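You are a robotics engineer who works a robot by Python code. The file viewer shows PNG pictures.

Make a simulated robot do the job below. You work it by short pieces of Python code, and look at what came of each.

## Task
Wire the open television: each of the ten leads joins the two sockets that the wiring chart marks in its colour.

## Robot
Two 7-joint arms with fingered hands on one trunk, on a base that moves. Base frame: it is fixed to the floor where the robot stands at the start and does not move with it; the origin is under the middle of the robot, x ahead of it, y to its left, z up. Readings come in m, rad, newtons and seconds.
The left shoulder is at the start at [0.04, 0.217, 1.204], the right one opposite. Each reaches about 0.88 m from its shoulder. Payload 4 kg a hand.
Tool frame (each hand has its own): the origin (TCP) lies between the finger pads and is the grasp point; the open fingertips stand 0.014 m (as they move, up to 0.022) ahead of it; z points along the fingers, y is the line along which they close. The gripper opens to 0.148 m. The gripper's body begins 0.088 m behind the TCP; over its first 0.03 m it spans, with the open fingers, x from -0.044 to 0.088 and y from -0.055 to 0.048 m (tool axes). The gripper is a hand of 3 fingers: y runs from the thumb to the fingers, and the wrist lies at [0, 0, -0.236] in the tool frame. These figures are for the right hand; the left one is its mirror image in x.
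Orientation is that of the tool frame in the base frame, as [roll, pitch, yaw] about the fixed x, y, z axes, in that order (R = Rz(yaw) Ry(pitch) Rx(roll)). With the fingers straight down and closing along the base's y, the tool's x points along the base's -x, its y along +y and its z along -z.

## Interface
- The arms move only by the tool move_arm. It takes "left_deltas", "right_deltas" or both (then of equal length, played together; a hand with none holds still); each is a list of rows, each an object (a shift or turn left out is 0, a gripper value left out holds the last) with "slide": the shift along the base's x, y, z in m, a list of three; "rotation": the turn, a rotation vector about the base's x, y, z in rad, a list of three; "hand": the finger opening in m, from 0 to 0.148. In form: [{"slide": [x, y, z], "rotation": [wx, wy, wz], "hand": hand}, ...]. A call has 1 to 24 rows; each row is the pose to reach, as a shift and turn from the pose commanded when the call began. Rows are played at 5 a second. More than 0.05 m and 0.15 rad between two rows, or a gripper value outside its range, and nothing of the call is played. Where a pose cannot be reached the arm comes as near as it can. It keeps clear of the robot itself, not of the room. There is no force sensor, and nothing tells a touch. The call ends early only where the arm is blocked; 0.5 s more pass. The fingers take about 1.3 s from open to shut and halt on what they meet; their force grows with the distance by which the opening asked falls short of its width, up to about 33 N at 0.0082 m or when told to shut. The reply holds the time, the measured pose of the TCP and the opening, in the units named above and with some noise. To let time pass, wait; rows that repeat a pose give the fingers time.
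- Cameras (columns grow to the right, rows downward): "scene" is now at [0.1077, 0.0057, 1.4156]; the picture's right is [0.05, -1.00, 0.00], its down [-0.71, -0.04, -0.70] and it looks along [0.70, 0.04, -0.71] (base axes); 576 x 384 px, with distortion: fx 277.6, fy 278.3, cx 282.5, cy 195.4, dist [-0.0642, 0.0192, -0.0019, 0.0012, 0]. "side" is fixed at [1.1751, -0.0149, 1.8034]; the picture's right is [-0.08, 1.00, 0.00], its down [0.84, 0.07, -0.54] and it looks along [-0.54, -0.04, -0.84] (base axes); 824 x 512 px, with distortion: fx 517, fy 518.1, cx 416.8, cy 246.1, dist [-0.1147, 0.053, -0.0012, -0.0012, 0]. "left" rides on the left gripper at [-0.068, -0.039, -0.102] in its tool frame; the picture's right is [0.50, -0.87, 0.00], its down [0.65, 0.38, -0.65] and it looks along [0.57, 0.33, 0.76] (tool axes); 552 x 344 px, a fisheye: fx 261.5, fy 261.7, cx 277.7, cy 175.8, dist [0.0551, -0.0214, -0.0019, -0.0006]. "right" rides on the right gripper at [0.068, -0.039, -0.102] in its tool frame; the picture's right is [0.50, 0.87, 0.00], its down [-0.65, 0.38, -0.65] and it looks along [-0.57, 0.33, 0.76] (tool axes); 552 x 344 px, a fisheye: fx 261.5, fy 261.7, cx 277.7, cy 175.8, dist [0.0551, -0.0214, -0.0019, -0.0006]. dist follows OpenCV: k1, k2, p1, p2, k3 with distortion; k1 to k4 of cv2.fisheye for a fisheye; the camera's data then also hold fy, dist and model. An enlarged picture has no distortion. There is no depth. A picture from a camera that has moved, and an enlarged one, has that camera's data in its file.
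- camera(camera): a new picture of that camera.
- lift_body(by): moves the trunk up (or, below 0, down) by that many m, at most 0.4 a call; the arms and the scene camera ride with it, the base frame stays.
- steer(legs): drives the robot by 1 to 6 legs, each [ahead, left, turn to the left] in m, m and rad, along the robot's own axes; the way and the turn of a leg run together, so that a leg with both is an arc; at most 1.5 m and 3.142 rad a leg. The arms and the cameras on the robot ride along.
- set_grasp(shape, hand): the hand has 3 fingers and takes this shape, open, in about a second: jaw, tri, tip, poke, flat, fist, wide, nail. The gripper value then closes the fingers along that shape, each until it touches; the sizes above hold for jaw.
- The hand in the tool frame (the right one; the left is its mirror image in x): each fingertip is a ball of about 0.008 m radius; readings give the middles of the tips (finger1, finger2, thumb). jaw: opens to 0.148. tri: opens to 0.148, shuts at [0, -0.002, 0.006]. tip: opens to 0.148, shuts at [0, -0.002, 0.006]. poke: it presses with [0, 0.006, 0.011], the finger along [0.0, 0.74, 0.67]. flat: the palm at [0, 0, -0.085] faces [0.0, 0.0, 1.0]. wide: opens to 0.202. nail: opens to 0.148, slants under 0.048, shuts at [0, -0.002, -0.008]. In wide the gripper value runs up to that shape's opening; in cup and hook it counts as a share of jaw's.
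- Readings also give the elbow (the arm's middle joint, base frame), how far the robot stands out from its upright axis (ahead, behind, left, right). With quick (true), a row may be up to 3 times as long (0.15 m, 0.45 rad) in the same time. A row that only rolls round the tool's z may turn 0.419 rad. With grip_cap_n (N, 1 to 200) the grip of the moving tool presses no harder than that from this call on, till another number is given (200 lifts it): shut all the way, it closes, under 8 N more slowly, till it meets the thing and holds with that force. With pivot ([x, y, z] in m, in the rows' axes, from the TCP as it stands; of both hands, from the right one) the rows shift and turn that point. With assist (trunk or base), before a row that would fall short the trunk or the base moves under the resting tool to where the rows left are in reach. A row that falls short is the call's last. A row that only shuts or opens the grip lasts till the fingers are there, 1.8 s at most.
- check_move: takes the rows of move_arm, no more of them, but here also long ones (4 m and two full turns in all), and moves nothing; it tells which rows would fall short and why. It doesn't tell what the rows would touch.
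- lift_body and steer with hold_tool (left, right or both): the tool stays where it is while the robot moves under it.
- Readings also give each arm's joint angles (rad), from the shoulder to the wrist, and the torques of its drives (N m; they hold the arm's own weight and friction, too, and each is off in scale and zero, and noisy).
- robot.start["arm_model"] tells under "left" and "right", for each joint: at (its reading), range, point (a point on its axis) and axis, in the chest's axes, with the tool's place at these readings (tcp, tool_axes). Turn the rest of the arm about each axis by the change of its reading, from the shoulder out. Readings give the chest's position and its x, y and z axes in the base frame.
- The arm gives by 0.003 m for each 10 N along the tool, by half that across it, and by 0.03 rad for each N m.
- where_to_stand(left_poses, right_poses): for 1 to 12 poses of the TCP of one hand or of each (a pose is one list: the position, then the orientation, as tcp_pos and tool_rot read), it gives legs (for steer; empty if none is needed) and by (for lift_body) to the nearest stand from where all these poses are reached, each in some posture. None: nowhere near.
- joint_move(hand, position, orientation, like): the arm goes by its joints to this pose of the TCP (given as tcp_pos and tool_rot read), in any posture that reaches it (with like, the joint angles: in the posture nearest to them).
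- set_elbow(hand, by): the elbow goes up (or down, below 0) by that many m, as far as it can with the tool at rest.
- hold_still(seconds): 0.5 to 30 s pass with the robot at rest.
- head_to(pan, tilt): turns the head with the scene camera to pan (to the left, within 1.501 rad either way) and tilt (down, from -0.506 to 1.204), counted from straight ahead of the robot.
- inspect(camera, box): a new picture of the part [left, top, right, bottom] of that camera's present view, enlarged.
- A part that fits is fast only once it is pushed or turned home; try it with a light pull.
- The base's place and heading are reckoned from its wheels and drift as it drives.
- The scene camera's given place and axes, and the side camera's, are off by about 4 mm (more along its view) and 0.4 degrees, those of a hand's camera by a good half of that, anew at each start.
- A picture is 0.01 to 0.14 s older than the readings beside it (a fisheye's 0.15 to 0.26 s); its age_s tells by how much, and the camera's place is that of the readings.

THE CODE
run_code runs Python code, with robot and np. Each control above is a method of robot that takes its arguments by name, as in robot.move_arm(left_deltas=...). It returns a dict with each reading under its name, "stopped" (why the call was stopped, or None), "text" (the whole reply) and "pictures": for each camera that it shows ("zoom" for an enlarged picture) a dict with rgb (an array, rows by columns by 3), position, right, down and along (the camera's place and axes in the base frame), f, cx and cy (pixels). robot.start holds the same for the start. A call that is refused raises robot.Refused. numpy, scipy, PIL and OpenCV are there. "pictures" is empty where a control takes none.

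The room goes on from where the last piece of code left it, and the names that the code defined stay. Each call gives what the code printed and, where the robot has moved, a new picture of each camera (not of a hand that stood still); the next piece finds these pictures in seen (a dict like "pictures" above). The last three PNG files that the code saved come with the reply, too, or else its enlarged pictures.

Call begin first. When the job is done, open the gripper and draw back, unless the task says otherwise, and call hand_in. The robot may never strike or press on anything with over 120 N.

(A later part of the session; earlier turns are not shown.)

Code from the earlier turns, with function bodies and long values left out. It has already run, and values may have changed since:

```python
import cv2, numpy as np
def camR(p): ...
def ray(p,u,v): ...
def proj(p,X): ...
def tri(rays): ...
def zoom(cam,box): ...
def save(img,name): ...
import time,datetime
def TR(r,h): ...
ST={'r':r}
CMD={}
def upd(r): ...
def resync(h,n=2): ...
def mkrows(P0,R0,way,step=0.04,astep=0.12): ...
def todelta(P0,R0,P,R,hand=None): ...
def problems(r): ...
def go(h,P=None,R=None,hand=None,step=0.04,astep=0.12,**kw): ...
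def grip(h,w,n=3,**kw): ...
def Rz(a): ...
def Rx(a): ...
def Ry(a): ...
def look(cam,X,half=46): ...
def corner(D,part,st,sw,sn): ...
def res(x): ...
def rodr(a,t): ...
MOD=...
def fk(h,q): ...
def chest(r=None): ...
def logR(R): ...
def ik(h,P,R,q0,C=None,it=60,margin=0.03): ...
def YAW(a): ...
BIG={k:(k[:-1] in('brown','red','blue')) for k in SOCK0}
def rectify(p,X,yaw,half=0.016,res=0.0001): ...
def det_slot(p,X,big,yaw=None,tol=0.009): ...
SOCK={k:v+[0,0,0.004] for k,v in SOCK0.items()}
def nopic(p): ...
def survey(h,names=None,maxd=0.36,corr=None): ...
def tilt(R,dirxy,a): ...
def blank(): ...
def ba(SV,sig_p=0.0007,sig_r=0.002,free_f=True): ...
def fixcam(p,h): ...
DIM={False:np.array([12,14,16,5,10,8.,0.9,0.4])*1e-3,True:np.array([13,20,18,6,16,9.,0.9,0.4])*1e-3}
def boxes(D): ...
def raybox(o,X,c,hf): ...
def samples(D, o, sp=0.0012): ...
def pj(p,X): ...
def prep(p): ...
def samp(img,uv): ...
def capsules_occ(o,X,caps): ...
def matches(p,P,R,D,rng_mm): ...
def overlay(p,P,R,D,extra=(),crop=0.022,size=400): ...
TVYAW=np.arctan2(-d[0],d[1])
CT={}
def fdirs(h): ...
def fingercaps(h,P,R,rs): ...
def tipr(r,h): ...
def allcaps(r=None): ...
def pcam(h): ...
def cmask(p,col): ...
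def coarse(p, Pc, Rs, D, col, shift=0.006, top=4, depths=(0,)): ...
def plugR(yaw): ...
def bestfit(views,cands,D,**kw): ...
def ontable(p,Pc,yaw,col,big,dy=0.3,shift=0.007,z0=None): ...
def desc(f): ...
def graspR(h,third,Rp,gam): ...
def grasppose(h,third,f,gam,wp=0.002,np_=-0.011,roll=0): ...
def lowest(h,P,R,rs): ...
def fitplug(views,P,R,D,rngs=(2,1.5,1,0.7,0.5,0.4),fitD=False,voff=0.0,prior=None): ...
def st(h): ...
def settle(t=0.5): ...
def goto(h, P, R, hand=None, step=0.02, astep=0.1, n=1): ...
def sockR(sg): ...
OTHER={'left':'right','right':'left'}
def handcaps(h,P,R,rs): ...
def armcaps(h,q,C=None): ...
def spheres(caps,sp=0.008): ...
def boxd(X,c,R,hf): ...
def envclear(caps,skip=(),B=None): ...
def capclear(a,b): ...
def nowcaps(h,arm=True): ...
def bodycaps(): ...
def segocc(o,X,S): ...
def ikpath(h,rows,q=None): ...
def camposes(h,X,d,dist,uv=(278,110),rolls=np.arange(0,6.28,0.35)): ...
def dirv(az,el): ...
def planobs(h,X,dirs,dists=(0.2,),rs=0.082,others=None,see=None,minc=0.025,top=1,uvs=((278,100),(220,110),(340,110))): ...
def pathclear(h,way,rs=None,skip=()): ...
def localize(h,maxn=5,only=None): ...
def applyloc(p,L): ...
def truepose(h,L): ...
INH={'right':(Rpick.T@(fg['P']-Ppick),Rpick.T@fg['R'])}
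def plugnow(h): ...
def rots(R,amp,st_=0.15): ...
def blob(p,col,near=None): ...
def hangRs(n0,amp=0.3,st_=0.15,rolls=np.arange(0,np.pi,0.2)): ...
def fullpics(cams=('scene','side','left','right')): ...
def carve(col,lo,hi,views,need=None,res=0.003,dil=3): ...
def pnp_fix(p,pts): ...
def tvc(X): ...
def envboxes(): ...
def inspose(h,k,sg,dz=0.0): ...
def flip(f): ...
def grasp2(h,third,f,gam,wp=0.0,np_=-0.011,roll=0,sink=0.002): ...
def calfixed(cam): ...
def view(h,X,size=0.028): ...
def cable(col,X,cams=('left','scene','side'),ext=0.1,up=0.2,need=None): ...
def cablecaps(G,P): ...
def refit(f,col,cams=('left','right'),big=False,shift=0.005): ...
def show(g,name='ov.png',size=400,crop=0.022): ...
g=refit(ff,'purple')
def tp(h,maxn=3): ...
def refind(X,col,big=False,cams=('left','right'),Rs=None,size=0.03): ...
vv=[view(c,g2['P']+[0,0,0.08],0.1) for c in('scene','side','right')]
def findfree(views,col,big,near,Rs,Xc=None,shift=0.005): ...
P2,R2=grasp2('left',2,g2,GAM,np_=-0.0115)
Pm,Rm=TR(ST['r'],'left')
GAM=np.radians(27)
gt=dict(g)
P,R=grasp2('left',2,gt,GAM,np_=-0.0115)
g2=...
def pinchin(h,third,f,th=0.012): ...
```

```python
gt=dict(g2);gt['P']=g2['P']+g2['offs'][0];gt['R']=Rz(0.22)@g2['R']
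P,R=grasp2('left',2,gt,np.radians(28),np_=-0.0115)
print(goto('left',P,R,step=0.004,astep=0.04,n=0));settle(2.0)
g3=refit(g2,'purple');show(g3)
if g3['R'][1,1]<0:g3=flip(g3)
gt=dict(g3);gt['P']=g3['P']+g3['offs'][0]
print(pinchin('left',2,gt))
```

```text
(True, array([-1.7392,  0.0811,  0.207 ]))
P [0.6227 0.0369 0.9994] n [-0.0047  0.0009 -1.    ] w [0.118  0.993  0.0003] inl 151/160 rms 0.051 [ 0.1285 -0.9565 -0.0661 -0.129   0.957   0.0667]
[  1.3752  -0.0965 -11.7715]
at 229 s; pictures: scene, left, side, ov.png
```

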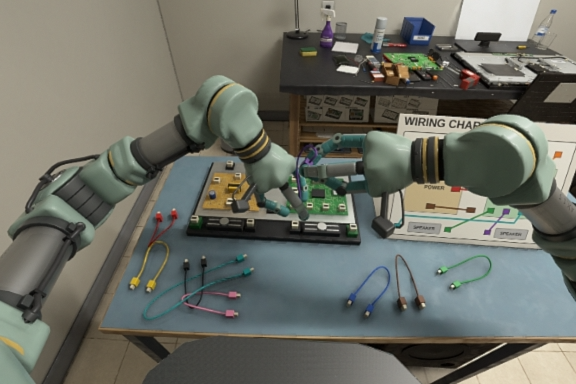

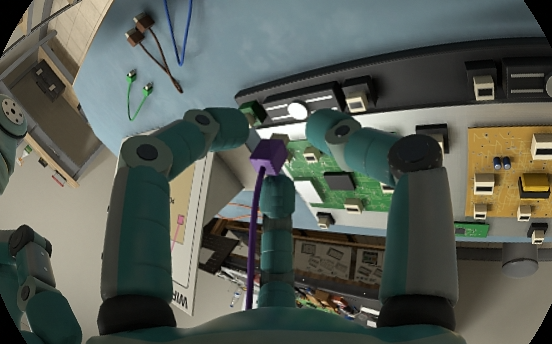

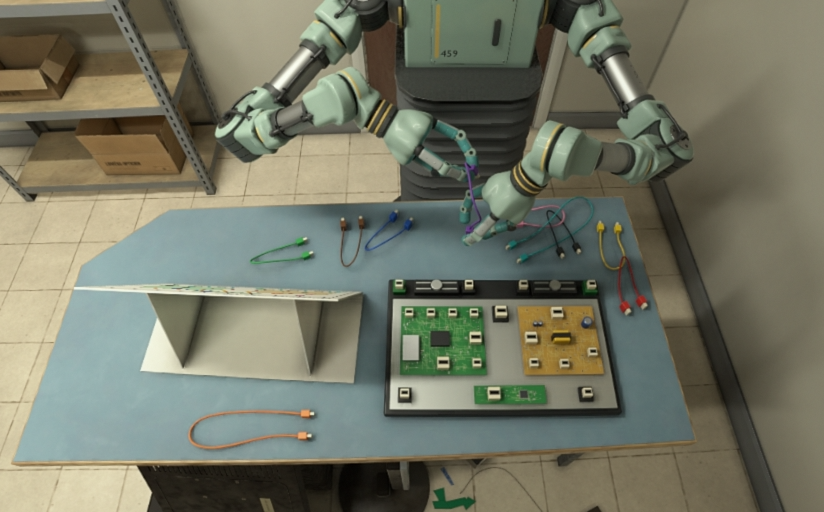

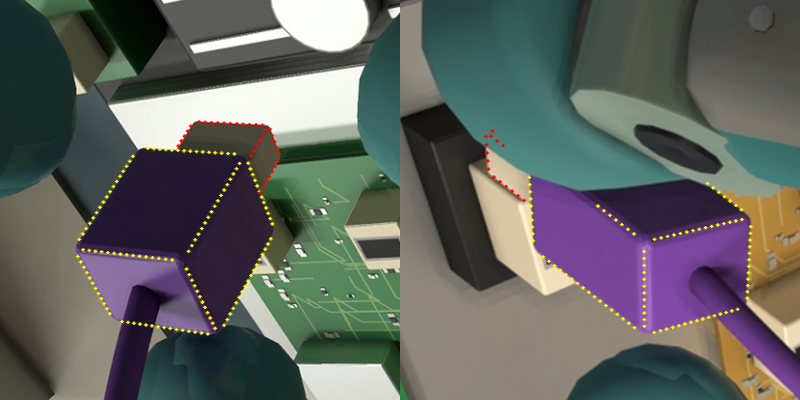

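```python
print(grip('left',0.0,n=4,grip_cap_n=10));settle(1.0);st('left')
vs=[view(c,g3['P']-g3['R'][:,2]*0.004,0.03) for c in('left','right','side')]
save(np.hstack([vs[0]['rgb'],vs[1]['rgb'],vs[2]['rgb'][:, 150:670][np.linspace(0,510,552).astype(int)]]),'ov.png')
```

```text
(0.0063, array([[-0.0105,  0.0035,  0.0054],
       [ 0.0116,  0.0066,  0.0048],
       [ 0.    , -0.0053,  0.0042]]))
left tcp [0.6205, 0.0449, 1.0132] q [1.262, 0.415, -1.066, 1.808, -2.231, 1.836, 2.316] elbow [0.4785, 0.3825, 1.1159] w 0.0063 tips r [0.0111 0.0133 0.0053]
at 232 s; pictures: scene, left, side, ov.png
```

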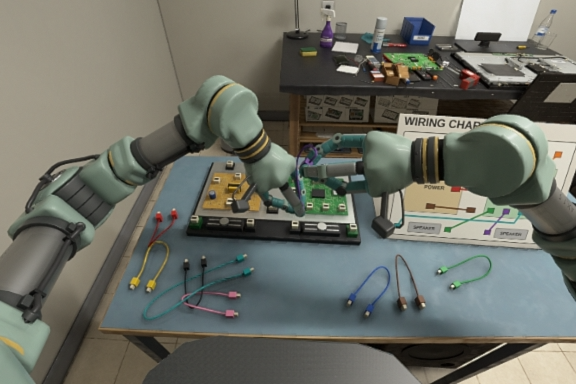

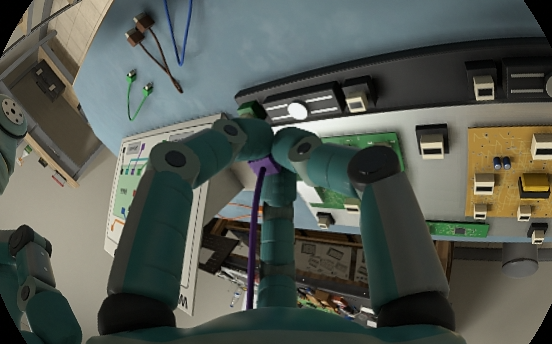

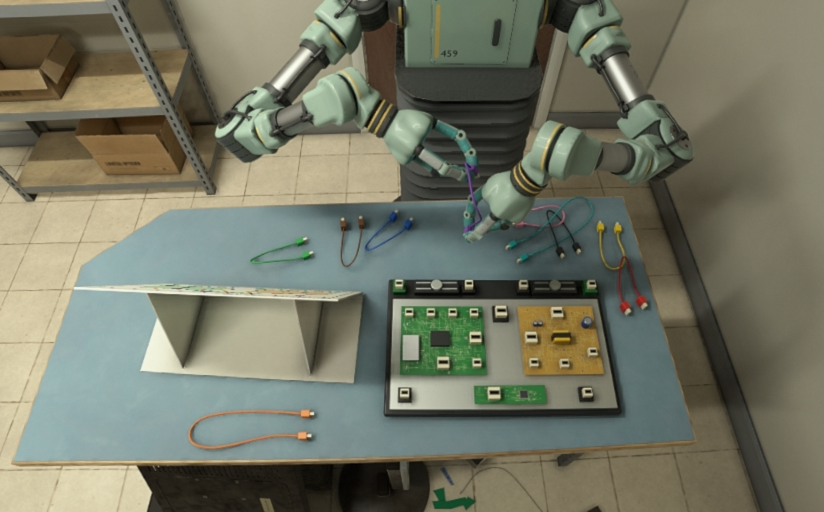

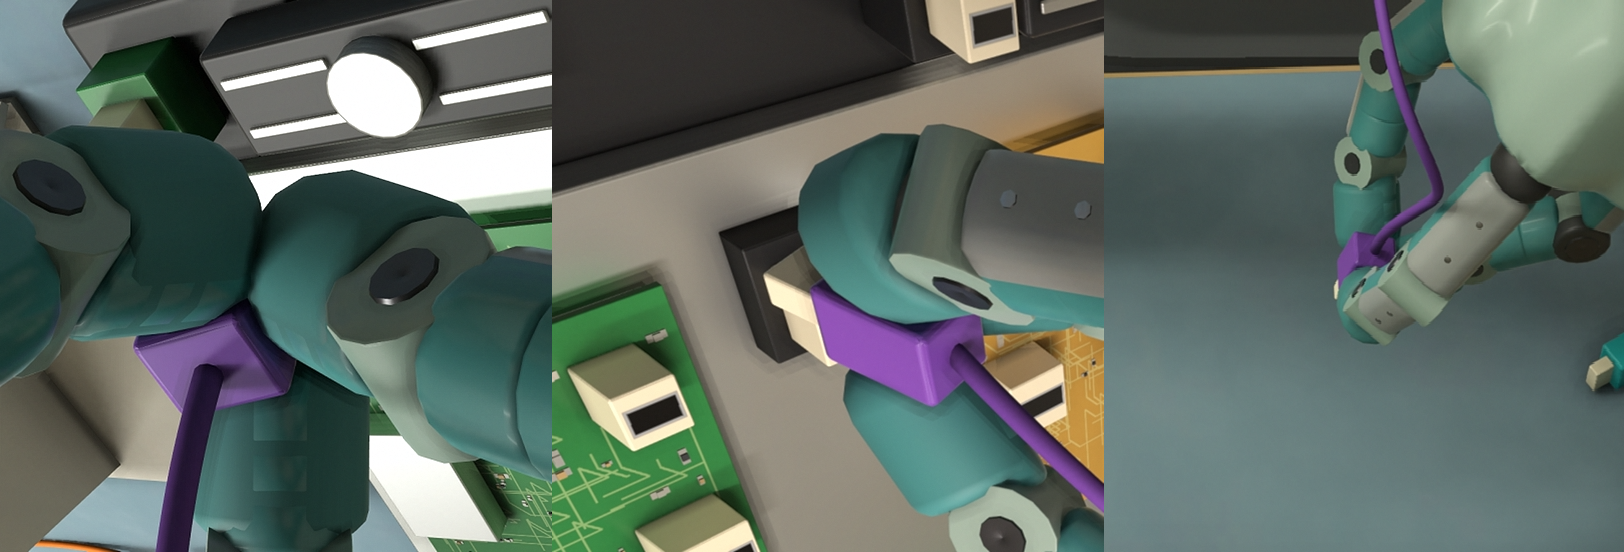

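```python
def findheld(vs,col,f,amp=0.45,st_=0.15,shift=0.005,top=8,voff=0.0008):
    D=f['D'];Xc=f['P']-f['R'][:,2]*D[2]/2;Rs=rots(f['R'],amp,st_)
    per=[coarse(v,Xc,Rs,D,col,shift,top=100000) for v in vs];ds=[{id(R):(s,P) for s,P,R in c} for c in per];c=[]
    for R in Rs:
        e=[d[id(R)] for d in ds]
        if len(vs)>1:
            X,er=tri([(v['position'],(P-v['position'])/np.linalg.norm(P-v['position'])) for v,(s,P) in zip(vs,e)])
            if np.linalg.norm(X-R[:,2]*D[2]/2-Xc)>0.01: X=e[0][1];er=[0.003]
        else: X,er=e[0][1],[0]
        c.append((sum(s for s,P in e)-100*max(0,max(er)-0.001),X,R))
    c.sort(key=lambda a:-a[0])
    g=bestfit(vs,c[:top],D,voff=voff,rngs=(2,1.5,1,.7,.5,.4),prior=lambda P,R:(P-R[:,2]*D[2]/2-Xc)/0.004);g['views']=vs;print(desc(g),g['offs'].ravel()*1000);return g
_coarse=coarse
def coarse(p,Pc,Rs,D,col,shift=0.006,top=4,depths=(0,)):
    lab=cv2.GaussianBlur(prep(p),(0,0),1.5);gx=cv2.Sobel(lab,cv2.CV_32F,1,0)/8;gy=cv2.Sobel(lab,cv2.CV_32F,0,1)/8
    A=(gx*gx).sum(2);B=(gx*gy).sum(2);C=(gy*gy).sum(2);m=cmask(p,col);mn=cmask(p,'nose');H,W=m.shape;out=[]
    if 'occ' not in p:
        occ=np.zeros((H,W),np.uint8)
        for s in spheres(p.get('caps') or [(Pc+5,Pc+5,0.001)],0.003):
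            zc=(s[:3]-p['position'])@p['along']
            if 0.01<zc and np.linalg.norm(s[:3]-p['position'])<np.linalg.norm(Pc-p['position'])+0.001:
                u=pj(p,s[:3])
                if np.abs(u).max()<5000: cv2.circle(occ,(int(u[0]),int(u[1])),int(p['f']*s[3]/zc*1.1),1,-1)
        p['occ']=occ.astype(bool)
    occ=p['occ']&(cv2.dilate(m,np.ones((7,7)))==0) if col!='teal' else p['occ']
    zc=(Pc-p['position'])@p['along'];ppm=p['f']/zc;st=max(2,int(0.0004*ppm));g=np.arange(-int(shift*ppm),int(shift*ppm)+1,st);SX,SY=[a.ravel() for a in np.meshgrid(g,g)]
    for R in Rs:
        P=Pc+R[:,2]*D[2]/2;S=samples(D,R.T@(p['position']-P),0.002);X=P+S[:,:3]@R.T
        uv=pj(p,X);n=pj(p,X+1e-4*S[:,3:6]@R.T)-uv;n/=np.linalg.norm(n,axis=1)[:,None]
        def ix(uv): return np.clip(np.round(uv[:,1]).astype(int)[:,None]+SY,0,H-1),np.clip(np.round(uv[:,0]).astype(int)[:,None]+SX,0,W-1)
        I=ix(uv);gn=np.sqrt(np.maximum(0,A[I]*n[:,:1]**2+2*B[I]*n[:,:1]*n[:,1:]+C[I]*n[:,1:]**2));gt=np.sqrt(np.maximum(0,A[I]+C[I]-gn**2))
        e=np.clip(gn-gt,0,2.5)/2.5;b=(S[:,7]==0)[:,None];sil=(S[:,6]==0)[:,None];Ii=ix(uv-n*ppm*0.001)
        ins=np.where(b,m[Ii],mn[Ii]*sil+0.5*~sil);e=e*(0.4+0.6*ins)+0.6*ins-0.8*m[ix(uv+n*ppm*0.001)]*(b&sil)
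        sc=np.where(occ[I],0.45,e).mean(0)
        j=sc.argmax();out.append((float(sc[j]),P+(p['right']*SX[j]+p['down']*SY[j])/ppm,R))
    out.sort(key=lambda a:-a[0]);return out[:top]
t0=time.time();gh=findheld(vs[:2],'purple',g3);show(gh,size=500);print(time.time()-t0)
P,R=TR(ST['r'],'left');print('z in plug',gh['R'].T@R[:,2]);print([gh['R'].T@(P+R@t-gh['P'])*1000 for t in np.array(ST['r']['left_fingertips'])])
```

```text
P [0.6221 0.0338 1.0014] n [ 0.0146 -0.2812 -0.9595] w [-0.063   0.9575 -0.2816] inl 94/103 rms 0.050 [-0.057  -0.4682  0.027   0.0255  0.4317  0.0406]
7.05267596244812
z in plug [-0.0216 -0.2014  0.9793]
[array([11.1315,  2.4218, -9.7484]), array([-11.0687,   0.5928, -11.2273]), array([ 1.0718, 11.7868, -9.2694])]
at 232 s; pictures: ov.png
```

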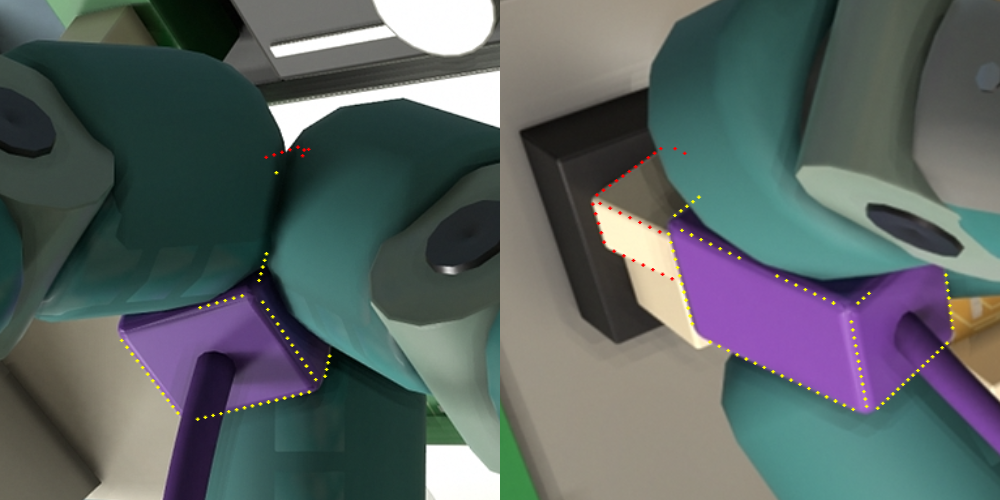

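```python
src7=r'''
def setinh(h,g,i=0):
    P,R=TR(ST['r'],h);INH[h]=(R.T@(g['P']+g['offs'][i]-P),R.T@g['R'])
def rows2(wayL,wayR,step=0.02,astep=0.08,start=None):
    out=[];cur=dict(start or CMD)
    for wl,wr in zip(wayL,wayR):
        tg={'left':wl or cur['left'],'right':wr or cur['right']};n=1;rv={}
        for h in tg:
            rv[h]=logR(tg[h][1]@cur[h][1].T);n=max(n,int(np.ceil(max(np.linalg.norm(np.array(tg[h][0])-cur[h][0])/step,np.linalg.norm(rv[h])/astep))))
        for i in range(1,n+1):
            out.append({h:(cur[h][0]+(np.array(tg[h][0])-cur[h][0])*i/n,cv2.Rodrigues(rv[h]*i/n)[0]@cur[h][1]) for h in tg})
        cur=out[-1]
    return out
def backpt(h,P,R): return P+R@(INH[h][0]-INH[h][1][:,2]*0.016)
def eval2(rows,skip=()):
    B=envboxes();rs={h:tipr(ST['r'],h) for h in OTHER};o=dict(env=(9,''),hands=9,dist=0,arm=(9,''),body=9)
    qs={h:ikpath(h,[r[h] for r in rows[::2]+rows[-1:]]) for h in OTHER}
    for r in rows[::2]+rows[-1:]:
        hc={h:handcaps(h,*r[h],rs[h]) for h in OTHER}
        for h in OTHER:o['env']=min(o['env'],envclear(hc[h],skip,B));o['body']=min(o['body'],round(capclear(hc[h],bodycaps()),3))
        o['hands']=min(o['hands'],round(capclear(hc['left'],hc['right']),4))
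        if all(h in INH for h in OTHER):o['dist']=max(o['dist'],round(float(np.linalg.norm(backpt('left',*r['left'])-backpt('right',*r['right']))),3))
    for h in OTHER:
        o['ik'+h]=qs[h][1];o['q'+h]=np.round(qs[h][0][-1],2)
        for q in qs[h][0]:o['arm']=min(o['arm'],envclear(armcaps(h,q),B=B))
    return o
def play2(rows,**kw):
    for i in range(0,len(rows),20):
        ch=rows[i:i+20]
        r=upd(robot.move_arm(**{h+'_deltas':[todelta(*CMD[h],*c[h]) for c in ch] for h in OTHER},**kw))
        for h in OTHER:CMD[h]=ch[-1][h]
        pb=problems(r)
        if r['stopped'] or pb:
            print('!!',r['stopped'],pb);resync('left');resync('right');return False
    return True
def check2(rows):
    rr=rows[::max(1,len(rows)//20+1)]+rows[-1:]
    return robot.check_move(**{h+'_deltas':[todelta(*CMD[h],*c[h]) for c in rr] for h in OTHER})['text'].split('\n')[0:2]
def planholder(h,k,poseo,Lmax=0.16,N=6000,zr=(0.94,1.03),seed=0,top=3,extra=(),wrot=0.3):
    # h keeps its plug; the other hand inserts at k with pose poseo
    o=OTHER[h];rng=np.random.default_rng(seed);P0,R0_=TR(ST['r'],h);rs=tipr(ST['r'],h);B=envboxes()
    oc=handcaps(o,*poseo,tipr(ST['r'],o));qo,_=ik(o,*poseo,ST['r'][o+'_joint angles']);oc2=oc+armcaps(o,qo)+list(extra);So=spheres(oc);bo=backpt(o,*poseo);c=[]
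    T=[SOCK[k]+[0,0,0.002],SOCK[k]+[0,0,0.006]];own=spheres(fingercaps(h,np.zeros(3),np.eye(3),rs))
    for i in range(N):
        a=rng.uniform(0,6.283);d=rng.uniform(0.06,Lmax);P=np.r_[SOCK[k][:2]+d*np.array([np.cos(a),np.sin(a)]),rng.uniform(*zr)]
        R=cv2.Rodrigues(rng.normal(0,0.5,3))[0]@R0_
        if R[2,2]>-0.3 or np.linalg.norm(backpt(h,P,R)-bo)>Lmax: continue
        C=P+R@CT[h][0];v=(R@CT[h][1]).T@(T[0]-C);dist=np.linalg.norm(v);el=np.arcsin((C[2]-T[0][2])/dist)
        if abs(np.arctan2(v[0],v[2]))>0.75 or not -0.5<np.arctan2(v[1],v[2])<0.3 or el<0.3: continue
        v1=min(segocc(C,t,So) for t in T);v2=segocc(CT[h][0],R.T@(T[0]-P),own)
        if v1<0.001 or v2<0.012: continue
        c.append((-min(v1,0.007)*100+dist*2+wrot*np.linalg.norm(logR(R@R0_.T)),P,R,v1,el,dist))
    c.sort(key=lambda a:a[0]);out=[]
    for s,P,R,v1,el,dist in c[:300]:
        hc=handcaps(h,P,R,rs)
        if envclear(hc,B=B)[0]<0.025 or capclear(hc,oc2)<0.025: continue
        qs,ok=ikpath(h,mkrows(P0,R0_,[(P,R)],0.1,0.3))
        if not ok or envclear(armcaps(h,qs[-1]),B=B)[0]<0.03 or np.min(np.abs(MOD[h]['rng']-qs[-1][:,None]))<0.08: continue
        print('holder',P,R[:,2],'vis %.4f el %.0f dist %.2f'%(v1,np.degrees(el),dist),qs[-1]);out.append((P,R))
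        if len(out)>=top:break
    return out
'''
exec(src7)
setinh('left',gh)
Pi,Ri=inspose('left','purple1',1,0.016)
print(envclear(handcaps('left',*inspose('left','purple1',1),tipr(ST['r'],'left')),skip=('purple1',)))
t0=time.time();H=planholder('right','purple1',(Pi,Ri),N=20000);print(time.time()-t0)
```

```text
(0.0069, 'green1')
holder [ 0.6866 -0.0446  0.9983] [ 0.2585  0.8994 -0.3525] vis 0.0085 el 24 dist 0.23 [ 0.7396  0.7977 -0.7359  1.8209 -1.6556  0.9248  2.1067]
holder [ 0.7043 -0.051   0.9969] [ 0.2252  0.91   -0.3481] vis 0.0080 el 28 dist 0.23 [ 0.766   0.7618 -0.7158  1.7031 -1.5873  1.0168  2.1749]
holder [ 0.7031 -0.0484  1.0105] [ 0.0599  0.9151 -0.3987] vis 0.0079 el 31 dist 0.24 [ 0.9166  0.7316 -0.8008  1.5577 -1.5072  1.2476  1.9103]
2.545905828475952
at 232 s; pictures: none, as the robot has not moved
```

```python
Pr,Rr=H[0]
wl=[(Pi+[-0.05,0.03,0.08],Ri),(Pi+[0,0,0.03],Ri)]
wr=[(np.array([0.635,-0.035,1.07]),Rr),(Pr,Rr)]
rows=rows2(wl,wr);print(eval2(rows));print(check2(rows))
```

```text
{'env': (0.0453, 'purple1'), 'hands': 0.0237, 'dist': 0.131, 'arm': (0.0932, 'chartbk'), 'body': 0.148, 'ikleft': True, 'qleft': array([ 1.42,  0.09, -1.33,  1.06, -2.29,  1.84,  1.97]), 'ikright': True, 'qright': array([ 0.73,  0.79, -0.72,  1.82, -1.67,  0.94,  2.1 ])}
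['every row is in reach', 'left fingertips at the last pose, as now bent (base frame): [[0.724, 0.017, 0.954], [0.746, 0.018, 0.954], [0.733, 0.027, 0.953]]']
at 232 s; pictures: scene, side
```

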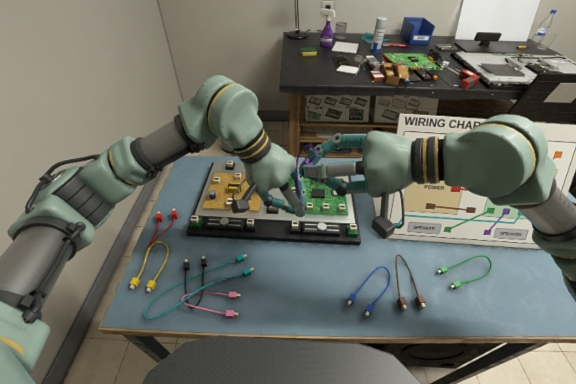

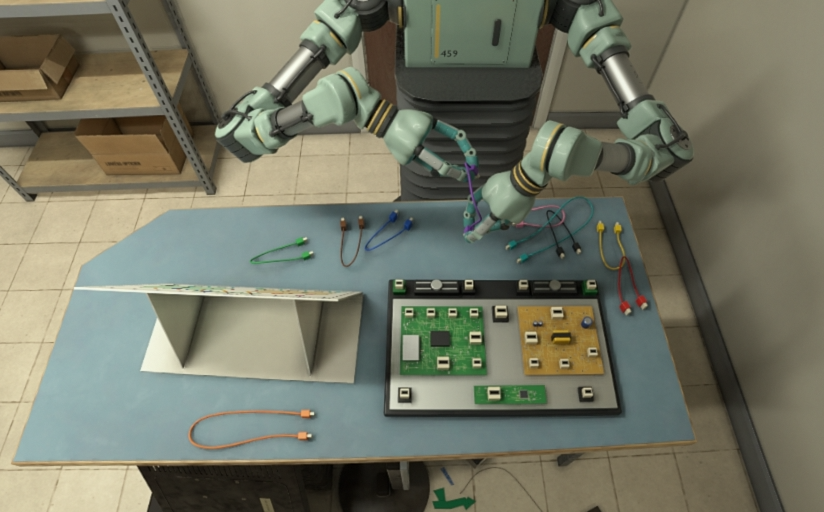

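```python
src8=r'''
def slotpoly(k):
    a,b=(0.0035,0.0085) if BIG[k] else (0.003,0.0055)
    return [SOCK[k]+Rz(TVYAW)@[x*a,y*b,0] for x,y in((-1,-1),(1,-1),(1,1),(-1,1))]
def plugerr(g,k,sg):
    tip=g['P']+g['R'][:,2]*g['D'][5];Rv=Rz(TVYAW)
    return Rv.T@(tip-SOCK[k])*1000,np.degrees(Rv.T@logR(g['R']@sockR(sg).T))
def measure(h,k,sg,cams=None,search=False,maxn=4,update=True,name='ov.png',quiet=False):
    col=k[:-1];D=DIM[BIG[k]];cams=cams or (h,OTHER[h]);L={c:localize(c,maxn) for c in cams if c in OTHER}
    P,R=truepose(h,L[h]) if h in L else TR(ST['r'],h);X=P+R@INH[h][0];Rp=R@INH[h][1]
    vs=[]
    for c in cams:
        v=view(c,X-Rp[:,2]*(0.008 if c==h else 0.0),0.026);vs.append(applyloc(v,L[c]) if c in L else v)
    f=dict(P=X,R=Rp,D=D)
    if search: g=findheld(vs,col,f,amp=0.15,shift=0.004,voff=0.0002)
    else: g=fitplug(vs,X,Rp,D,rngs=(1.5,1,.7,.5,.4),voff=0.0002,prior=lambda P_,R_:np.r_[(P_-X)/0.002,logR(R_@Rp.T)/0.05]);g['views']=vs
    e,a=plugerr(g,k,sg);g['e']=e;g['a']=a
    if not quiet:print('tip err mm',np.round(e,2),'rot deg',np.round(a,1),'inl %d/%d'%(g['inl'],g['n']),'offs',np.round(np.abs(g['offs']).max()*1000,2),'shift in hand',np.round(Rz(TVYAW).T@(g['P']-X)*1000,2),{c:(len(l['ks']),round(l['rms'],2)) for c,l in L.items()})
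    if update and h in L: INH[h]=(R.T@(g['P']-P),R.T@g['R'])
    if name: save(np.hstack([overlay(v,g['P']+o,g['R'],D,extra=[(slotpoly(k),(0,255,0))],size=450) for v,o in zip(vs,g['offs'])]),name)
    g['L']=L;return g
'''
exec(src8)
play2(rows);settle();st('left');st('right')
go('left',CMD['left'][0]+[0,0,-0.028],step=0.008);settle(1.0)
t0=time.time();m=measure('left','purple1',1,search=True);print(time.time()-t0)
```

```text
left tcp [0.7334, 0.0219, 0.9561] q [1.426, 0.096, -1.333, 1.107, -2.288, 1.841, 2.002] elbow [0.5209, 0.2673, 1.16] w 0.006 tips r [0.0111 0.0133 0.0057]
right tcp [0.6856, -0.0444, 0.9971] q [0.705, 0.792, -0.693, 1.847, -1.693, 0.946, 2.122] elbow [0.4131, -0.4287, 1.0155] w 0.0072 tips r [0.0115 0.0139 0.0048]
P [0.7337 0.0143 0.916 ] n [-0.0087 -0.0234 -0.9997] w [-0.0533  0.9983 -0.0229] inl 105/111 rms 0.047 [ 0.0039 -0.0043 -0.0176 -0.0053  0.0064  0.0214]
tip err mm [-2.77 -2.61 12.2 ] rot deg [-1.3  0.6 -1.3] inl 105/111 offs 0.02 shift in hand [-0.58  0.71  1.52] {'left': (3, 0.0), 'right': (4, 0.02)}
11.644692420959473
at 238 s; pictures: scene, right, left, side, ov.png
```

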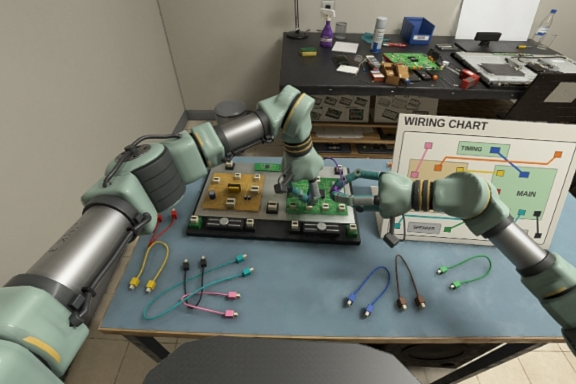

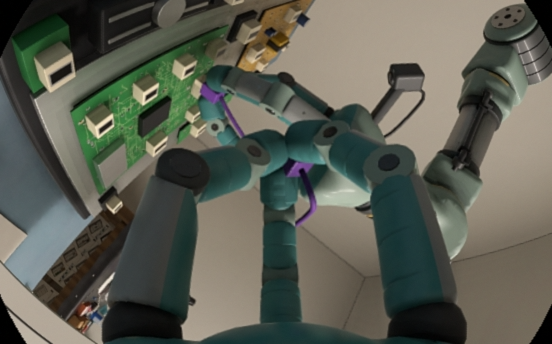

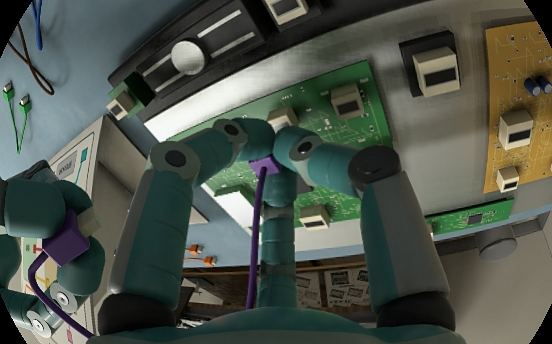

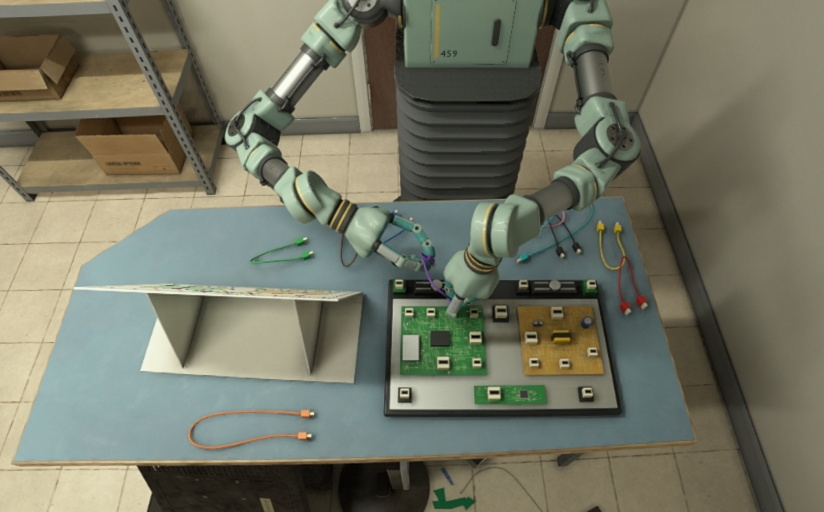

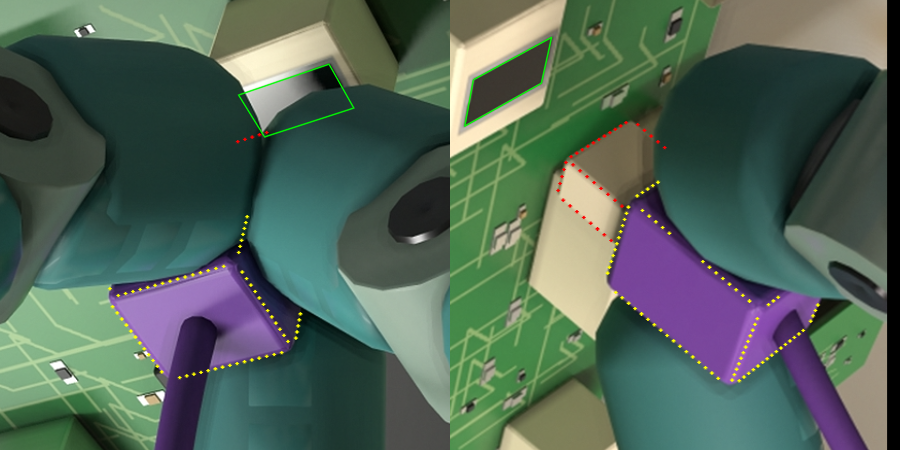

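```python
def nudge(h,m,target,rot=True,gain=1.0,step=0.004,rotdeg=(0,0,0),minrot=0.7):
    Pc,Rc=CMD[h];Rv=Rz(TVYAW);d=Rv@(np.array(target,float)-m['e'])*1e-3*gain
    da=np.array(rotdeg)-m['a']
    dR=cv2.Rodrigues(Rv@np.radians(da))[0] if rot and np.linalg.norm(da)>minrot else np.eye(3)
    tip=Rc@(INH[h][0]+INH[h][1][:,2]*m['D'][5])
    ok=go(h,Pc+d+tip-dR@tip,dR@Rc,step=step,astep=0.04);settle(1.0);return ok
nudge('left',m,[0,0,3.5]);m=measure('left','purple1',1)
for i in range(3):
    if np.abs(m['e'][:2]).max()<0.45:break
    nudge('left',m,[0,0,2.5],gain=0.8);m=measure('left','purple1',1)
```

```text
tip err mm [0.98 0.74 2.87] rot deg [ 0.4  2.1 -2.1] inl 74/97 offs 0.03 shift in hand [0.02 1.16 0.12] {'left': (2, 0.0), 'right': (3, 0.01)}
tip err mm [-0.29  0.17  3.69] rot deg [-1.3 -2.3  2.8] inl 105/110 offs 0.08 shift in hand [ 0.05 -0.75  0.91] {'left': (2, 0.0), 'right': (4, 0.02)}
at 243 s; pictures: scene, left, side, ov.png
```

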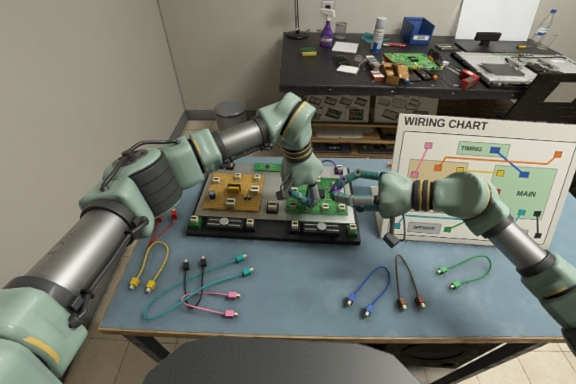

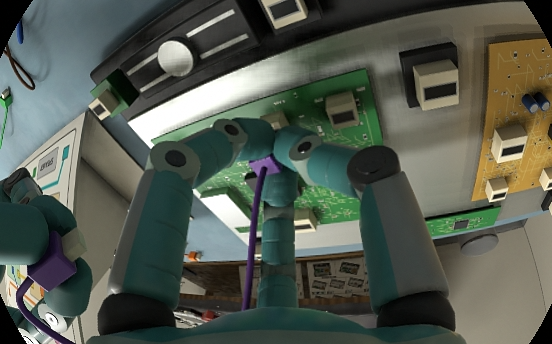

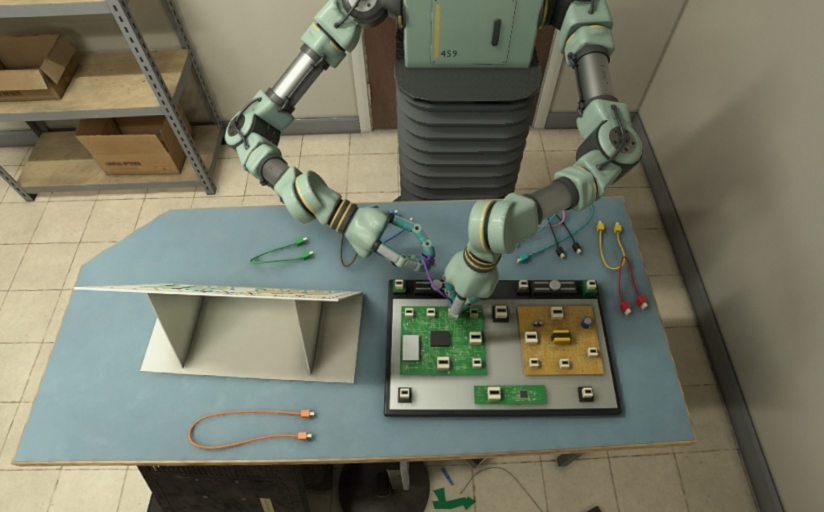

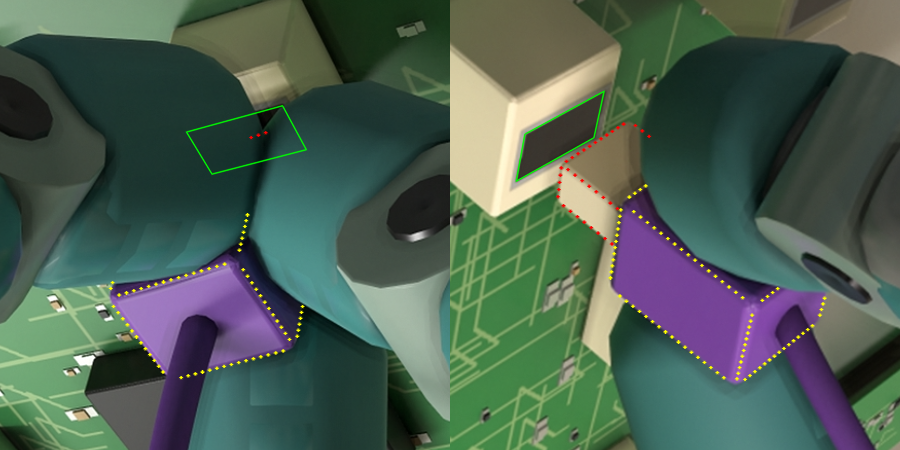

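```python
h='left';p=pcam(h);ims=[]
for k in ['green1','brown2','red1','yellow1','purple2','black2','yellow2','red2']:
    d=SOCK[k]-p['position'];dist=np.linalg.norm(d);u,v=proj(p,SOCK[k])
    u2=np.clip(u,30,522);v2=np.clip(v,30,314)
    z=fixcam(zoom(h,[u2-30,v2-30,u2+30,v2+30]),h);b=det_slot(z,SOCK[k],BIG[k])
    print(k,round(u),round(v),round(dist,3),round(-d[2]/dist,2),round(d@p['along']/dist,2),b and (b['W']-SOCK[k])*1000)
    ims.append(cv2.resize(rectify(z,SOCK[k],TVYAW,0.016)[0],(200,200)))
save(np.hstack(ims),'ov.png')
```

```text
green1 347 118 0.142 0.81 0.94 None
brown2 444 92 0.145 0.79 0.77 None
red1 515 151 0.199 0.58 0.63 [-0.1007  1.8321  0.    ]
yellow1 501 196 0.236 0.49 0.67 [0.3673 1.9066 0.    ]
purple2 288 8 0.118 0.97 0.81 None
black2 100 110 0.2 0.57 0.76 None
yellow2 376 219 0.218 0.53 0.92 None
red2 365 180 0.178 0.65 0.95 None
at 243 s; pictures: ov.png
```

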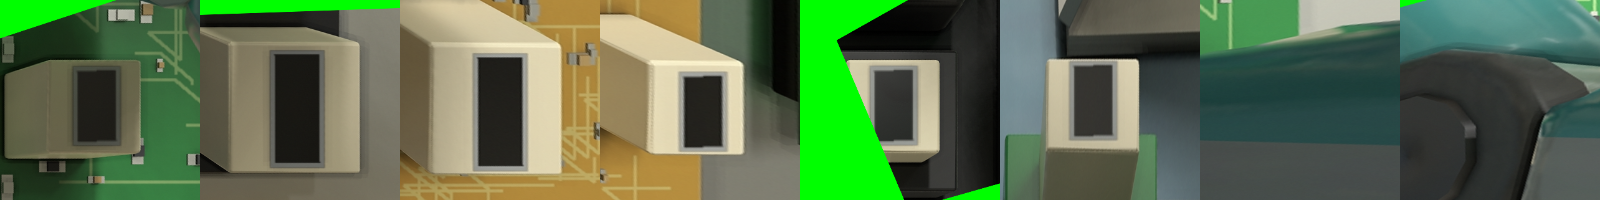

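```python
src9=r'''
def det_slot(p,X,big,yaw=None,tol=0.007):
    yaw=TVYAW if yaw is None else yaw
    im,g,ex,ey=rectify(p,X,yaw,0.02);n=len(g);c0=n//2
    gr=im.astype(np.float32)@np.float32([.45,.2,.35]);a,b=(35,85) if big else (30,55)
    def bx(w,h_): return cv2.blur(gr,(w,h_))
    inner=bx(2*a-9,2*b-9);sd=np.sqrt(np.maximum(0,cv2.blur(gr*gr,(2*a-9,2*b-9))-inner**2));v=bx(7,2*b-15);hz=bx(2*a-15,7)
    sides=np.stack([np.roll(v,a+4,1),np.roll(v,-a-4,1),np.roll(hz,b+4,0),np.roll(hz,-b-4,0)])
    sc=(sides.min(0)-inner-sd)/(inner+30);T=int(tol*1e4);w=sc[c0-T:c0+T+1,c0-T:c0+T+1];j,i=np.unravel_index(w.argmax(),w.shape)
    if w[j,i]<0.25: return None
    cx,cy=c0-T+i,c0-T+j;E=[]
    for ax,half,oth in((0,a,b),(1,b,a)):
        for sg in(-1,1):
            pos=[]
            for lo,hi in((-oth+8,-oth//3),(-oth//3,oth//3),(oth//3,oth-8)):
                ts=half+np.arange(-9,10)
                pr=gr[cy+lo:cy+hi,cx+sg*ts].mean(0) if ax==0 else gr[cy+sg*ts,cx+lo:cx+hi].mean(1)
                base=pr[:3].mean();top=np.median(pr[11:15]) if pr[11:15].min()>base+10 else pr[11:].max()
                if top<base+10: return None
                th=(base+top)/2;k=np.argmax(pr>th)
                if k==0: return None
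                pos.append(ts[k-1]+(th-pr[k-1])/(pr[k]-pr[k-1]))
            if np.ptp(pos)>4.5: return None
            E.append(np.mean(pos))
    dims=np.array([E[0]+E[1],E[2]+E[3]])*0.1
    if abs(dims[0]-a*0.2)>0.55 or abs(dims[1]-b*0.2)>0.65: return None
    W=X+(cx+(E[1]-E[0])/2-c0)*1e-4*ex+(cy+(E[3]-E[2])/2-c0)*1e-4*ey
    return dict(W=W,uv=proj(p,W),dims=dims,d=np.linalg.norm(W-X))
_measure=measure
def measure(h,k,sg,**kw):
    old=INH[h];g=_measure(h,k,sg,**kw)
    if g['inl']<0.85*g['n'] and not kw.get('search'):
        INH[h]=old;kw['search']=True;g=_measure(h,k,sg,**kw)
    return g
'''
exec(src9)
for k in ['green1','brown2','red1','yellow1','purple2','black2','yellow2','red2']:
    u,v=proj(p,SOCK[k]);u2=np.clip(u,30,522);v2=np.clip(v,30,314)
    z=fixcam(zoom(h,[u2-30,v2-30,u2+30,v2+30]),h);b=det_slot(z,SOCK[k],BIG[k])
    print(k,b and ((b['W']-SOCK[k])*1000,b['dims']))
m=measure('left','purple1',1,maxn=5);print(m['L']['left']['x']*1000,m['L']['right']['x']*1000)
```

```text
green1 (array([-0.5921,  0.913 ,  0.    ]), array([ 6.1466, 11.3267]))
brown2 (array([-0.5381,  1.3508,  0.    ]), array([ 7.0976, 17.4455]))
red1 (array([-0.0935,  1.8923,  0.    ]), array([ 7.1133, 17.4394]))
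yellow1 (array([0.3489, 1.9196, 0.    ]), array([ 6.0999, 11.3153]))
purple2 (array([-1.0621,  0.8162,  0.    ]), array([ 6.12  , 11.2973]))
black2 (array([-1.0775,  0.0191,  0.    ]), array([ 6.1401, 11.2747]))
yellow2 None
red2 None
tip err mm [-0.05  0.21  3.52] rot deg [-1.4 -2.4  3. ] inl 104/110 offs 0.04 shift in hand [ 0.03 -0.01 -0.17] {'left': (5, 0.02), 'right': (4, 0.03)}
[ 1.2381 -0.9584 -0.8573 -1.4445 -0.3646  0.0866] [-0.5137 -0.0263  1.0375 -0.3544 -2.6924 -0.217 ]
at 243 s; pictures: ov.png
```

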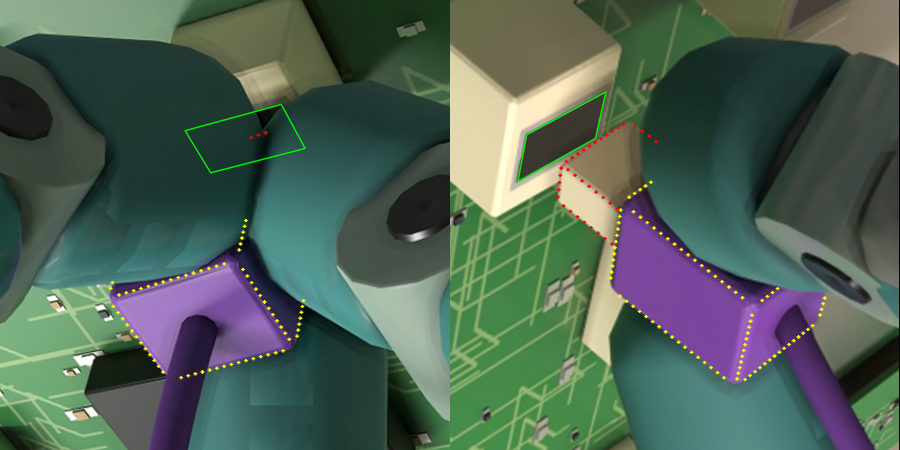

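```python
nudge('left',m,[0,0,2.5]);m=measure('left','purple1',1)
for i in range(4):
    if np.abs(m['e'][:2]).max()<0.55:break
    nudge('left',m,[0,0,2.0],gain=0.7,rot=False);m=measure('left','purple1',1)
print(ST['r']['left_joint torques'])
nudge('left',m,[0,0,-3],rot=False,step=0.001);m=measure('left','purple1',1,update=False)
print(ST['r']['left_joint torques'],ST['r']['left_fingertips'])
```

```text
tip err mm [0.51 1.1  4.38] rot deg [ 0.2 -0.6 -0. ] inl 72/76 offs 0.1 shift in hand [-1.13 -0.07 -0.1 ] {'left': (4, 0.02), 'right': (3, 0.01)}
tip err mm [-1.28 -1.76  0.53] rot deg [-1.1 -0.   0.7] inl 64/78 offs 0.1 shift in hand [ 0.97 -0.16 -0.13] {'left': (4, 0.03), 'right': (3, 0.01)}
P [0.7361 0.0164 0.9046] n [ 0.0172 -0.0067 -0.9998] w [-0.087   0.9962 -0.0082] inl 96/103 rms 0.045 [-0.0247  0.0088 -0.055   0.0297 -0.0058  0.0553]
tip err mm [ 0.01 -0.55  0.78] rot deg [-0.5 -1.   0.7] inl 96/103 offs 0.06 shift in hand [2.13 0.96 0.12] {'left': (4, 0.02), 'right': (3, 0.01)}
tip err mm [0.85 1.1  3.26] rot deg [ 0.4 -2.1  0.8] inl 60/70 offs 0.16 shift in hand [ 0.57 -0.21 -0.91] {'left': (4, 0.01), 'right': (3, 0.01)}
tip err mm [ 0.29 -0.67  0.19] rot deg [-0.3 -1.6  0.6] inl 98/106 offs 0.04 shift in hand [-1.03 -0.78 -0.72] {'left': (4, 0.02), 'right': (3, 0.01)}
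tip err mm [-1.17 -0.57  1.92] rot deg [-0.9 -1.1 -0.1] inl 100/106 offs 0.05 shift in hand [-1.38  0.4  -0.  ] {'left': (4, 0.01), 'right': (3, 0.01)}
[20.81, -2.97, 6.11, 0.91, -0.02, -0.15, 0.11]
tip err mm [ 0.19 -0.46 -1.28] rot deg [-1.8 -1.9 -0.4] inl 96/105 offs 0.03 shift in hand [ 1.24 -0.03  0.04] {'left': (4, 0.02), 'right': (3, 0.02)}
[19.69, -2.43, 5.29, 0.63, -0.17, -0.2, 0.12] [[-0.0105, 0.0035, 0.0054], [0.012, 0.0064, 0.0051], [0.0002, -0.0057, 0.0057]]
at 254 s; pictures: scene, left, side, ov.png
```

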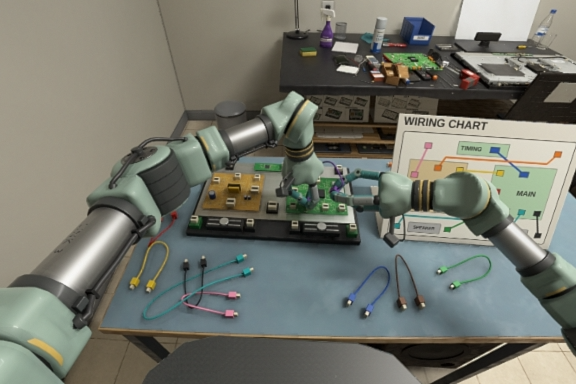

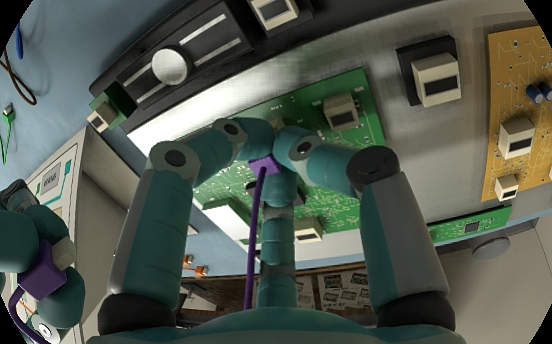

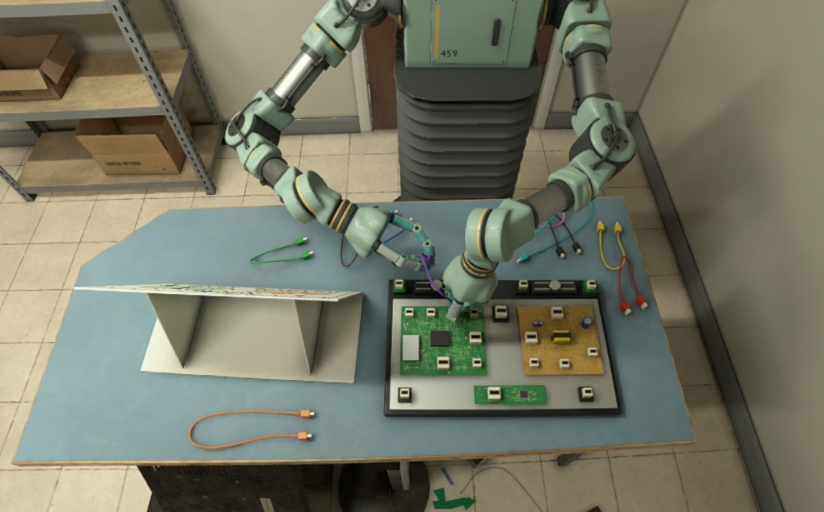

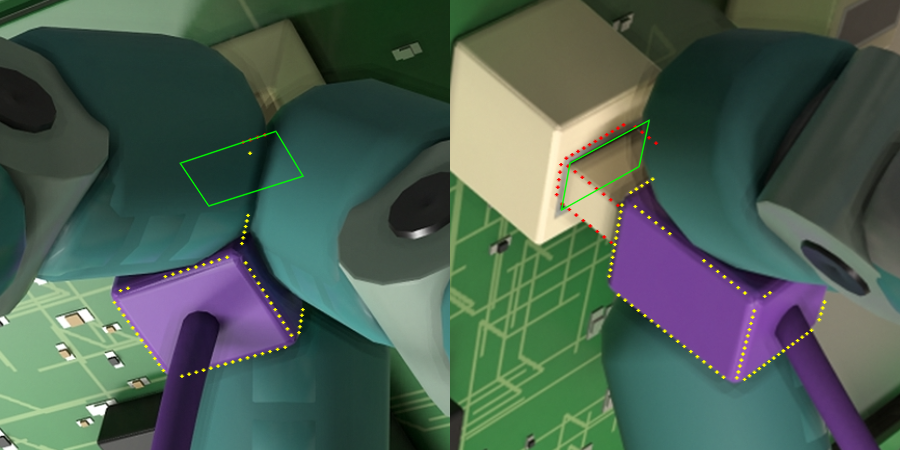

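```python
src10=r'''
def tcpof(v,h):
    R=camR(v)@CT[h][1].T;return v['position']-R@CT[h][0],R
def _measure(h,k,sg,cams=None,search=False,maxn=4,update=True,name='ov.png',quiet=False):
    col=k[:-1];D=DIM[BIG[k]];cams=cams or (h,OTHER[h]);L={c:localize(c,maxn) for c in cams if c in OTHER}
    P,R=truepose(h,L[h]);X=P+R@INH[h][0];Rp=R@INH[h][1]
    vs=[]
    for c in cams:
        v=view(c,X-Rp[:,2]*(0.008 if c==h else 0.0),0.026);vs.append(applyloc(v,L[c]) if c in L else v)
    P1=P;P,R=tcpof(vs[0],h);X=P+R@INH[h][0];Rp=R@INH[h][1]
    f=dict(P=X,R=Rp,D=D)
    if search: g=findheld(vs,col,f,amp=0.15,shift=0.004,voff=0.0002)
    else: g=fitplug(vs,X,Rp,D,rngs=(1.5,1,.7,.5,.4),voff=0.0002,prior=lambda P_,R_:np.r_[(P_-X)/0.002,logR(R_@Rp.T)/0.05]);g['views']=vs
    e,a=plugerr(g,k,sg);g['e']=e;g['a']=a
    if not quiet:print('tip',np.round(e,2),'rot',np.round(a,1),'inl %d/%d'%(g['inl'],g['n']),'offs',np.round(np.abs(g['offs']).max()*1000,2),'in hand',np.round(Rz(TVYAW).T@(g['P']-X)*1000,2),np.round(np.degrees(Rz(TVYAW).T@logR(g['R']@Rp.T)),1),'creep',np.round(np.linalg.norm(P-P1)*1000,1),[len(l['ks']) for l in L.values()])
    if update: INH[h]=(R.T@(g['P']-P),R.T@g['R'])
    if name: save(np.hstack([overlay(v,g['P']+o,g['R'],D,extra=[(slotpoly(k),(0,255,0))],size=450) for v,o in zip(vs,g['offs'])]),name)
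    g['L']=L;return g
'''
exec(src10)
settle();m=measure('left','purple1',1)
for i in range(2):
    go('left',CMD['left'][0]+[0,0,-0.0035],step=0.001);settle(1.0);m=measure('left','purple1',1,update=False)
    print(ST['r']['left_joint torques'],(TR(ST['r'],'left')[0]-CMD['left'][0])*1000)
```

```text
tip [-1.85  2.13 -1.13] rot [-1.2  2.   2. ] inl 47/60 offs 0.03 in hand [-0.05 -1.27  0.7 ] [-0.2  3.   2.3] creep 3.9 [4, 3]
P [0.7362 0.0167 0.9025] n [ 0.0377 -0.0263 -0.9989] w [-0.0682  0.9973 -0.0288] inl 98/106 rms 0.049 [-0.0265 -0.0433 -0.0097  0.0304  0.0344  0.0111]
tip [ 0.25 -0.4  -1.31] rot [-1.7 -2.  -0.4] inl 98/106 offs 0.04 in hand [ 1.48 -3.74  0.52] [-0.7 -1.1 -0.1] creep 3.9 [4, 3]
tip [-0.24 -0.64 -1.92] rot [-4.1 -1.3 -0.1] inl 108/114 offs 0.04 in hand [-0.16 -0.35  0.4 ] [-2.3  0.9  0.2] creep 3.8 [4, 3]
[17.44, -3.19, 5.04, 0.65, 0.06, -0.09, 0.04] [-2.3962 -0.7242  4.7982]
tip [-0.02 -0.22 -3.93] rot [-3.5 -1.5  0.6] inl 106/115 offs 0.03 in hand [ 0.17 -0.43  0.71] [-1.7  0.8  0.9] creep 2.0 [4, 3]
[16.09, -2.79, 3.82, 0.47, -0.03, -0.05, 0.1] [-3.1962 -0.3242  5.6982]
at 258 s; pictures: scene, left, side, ov.png
```

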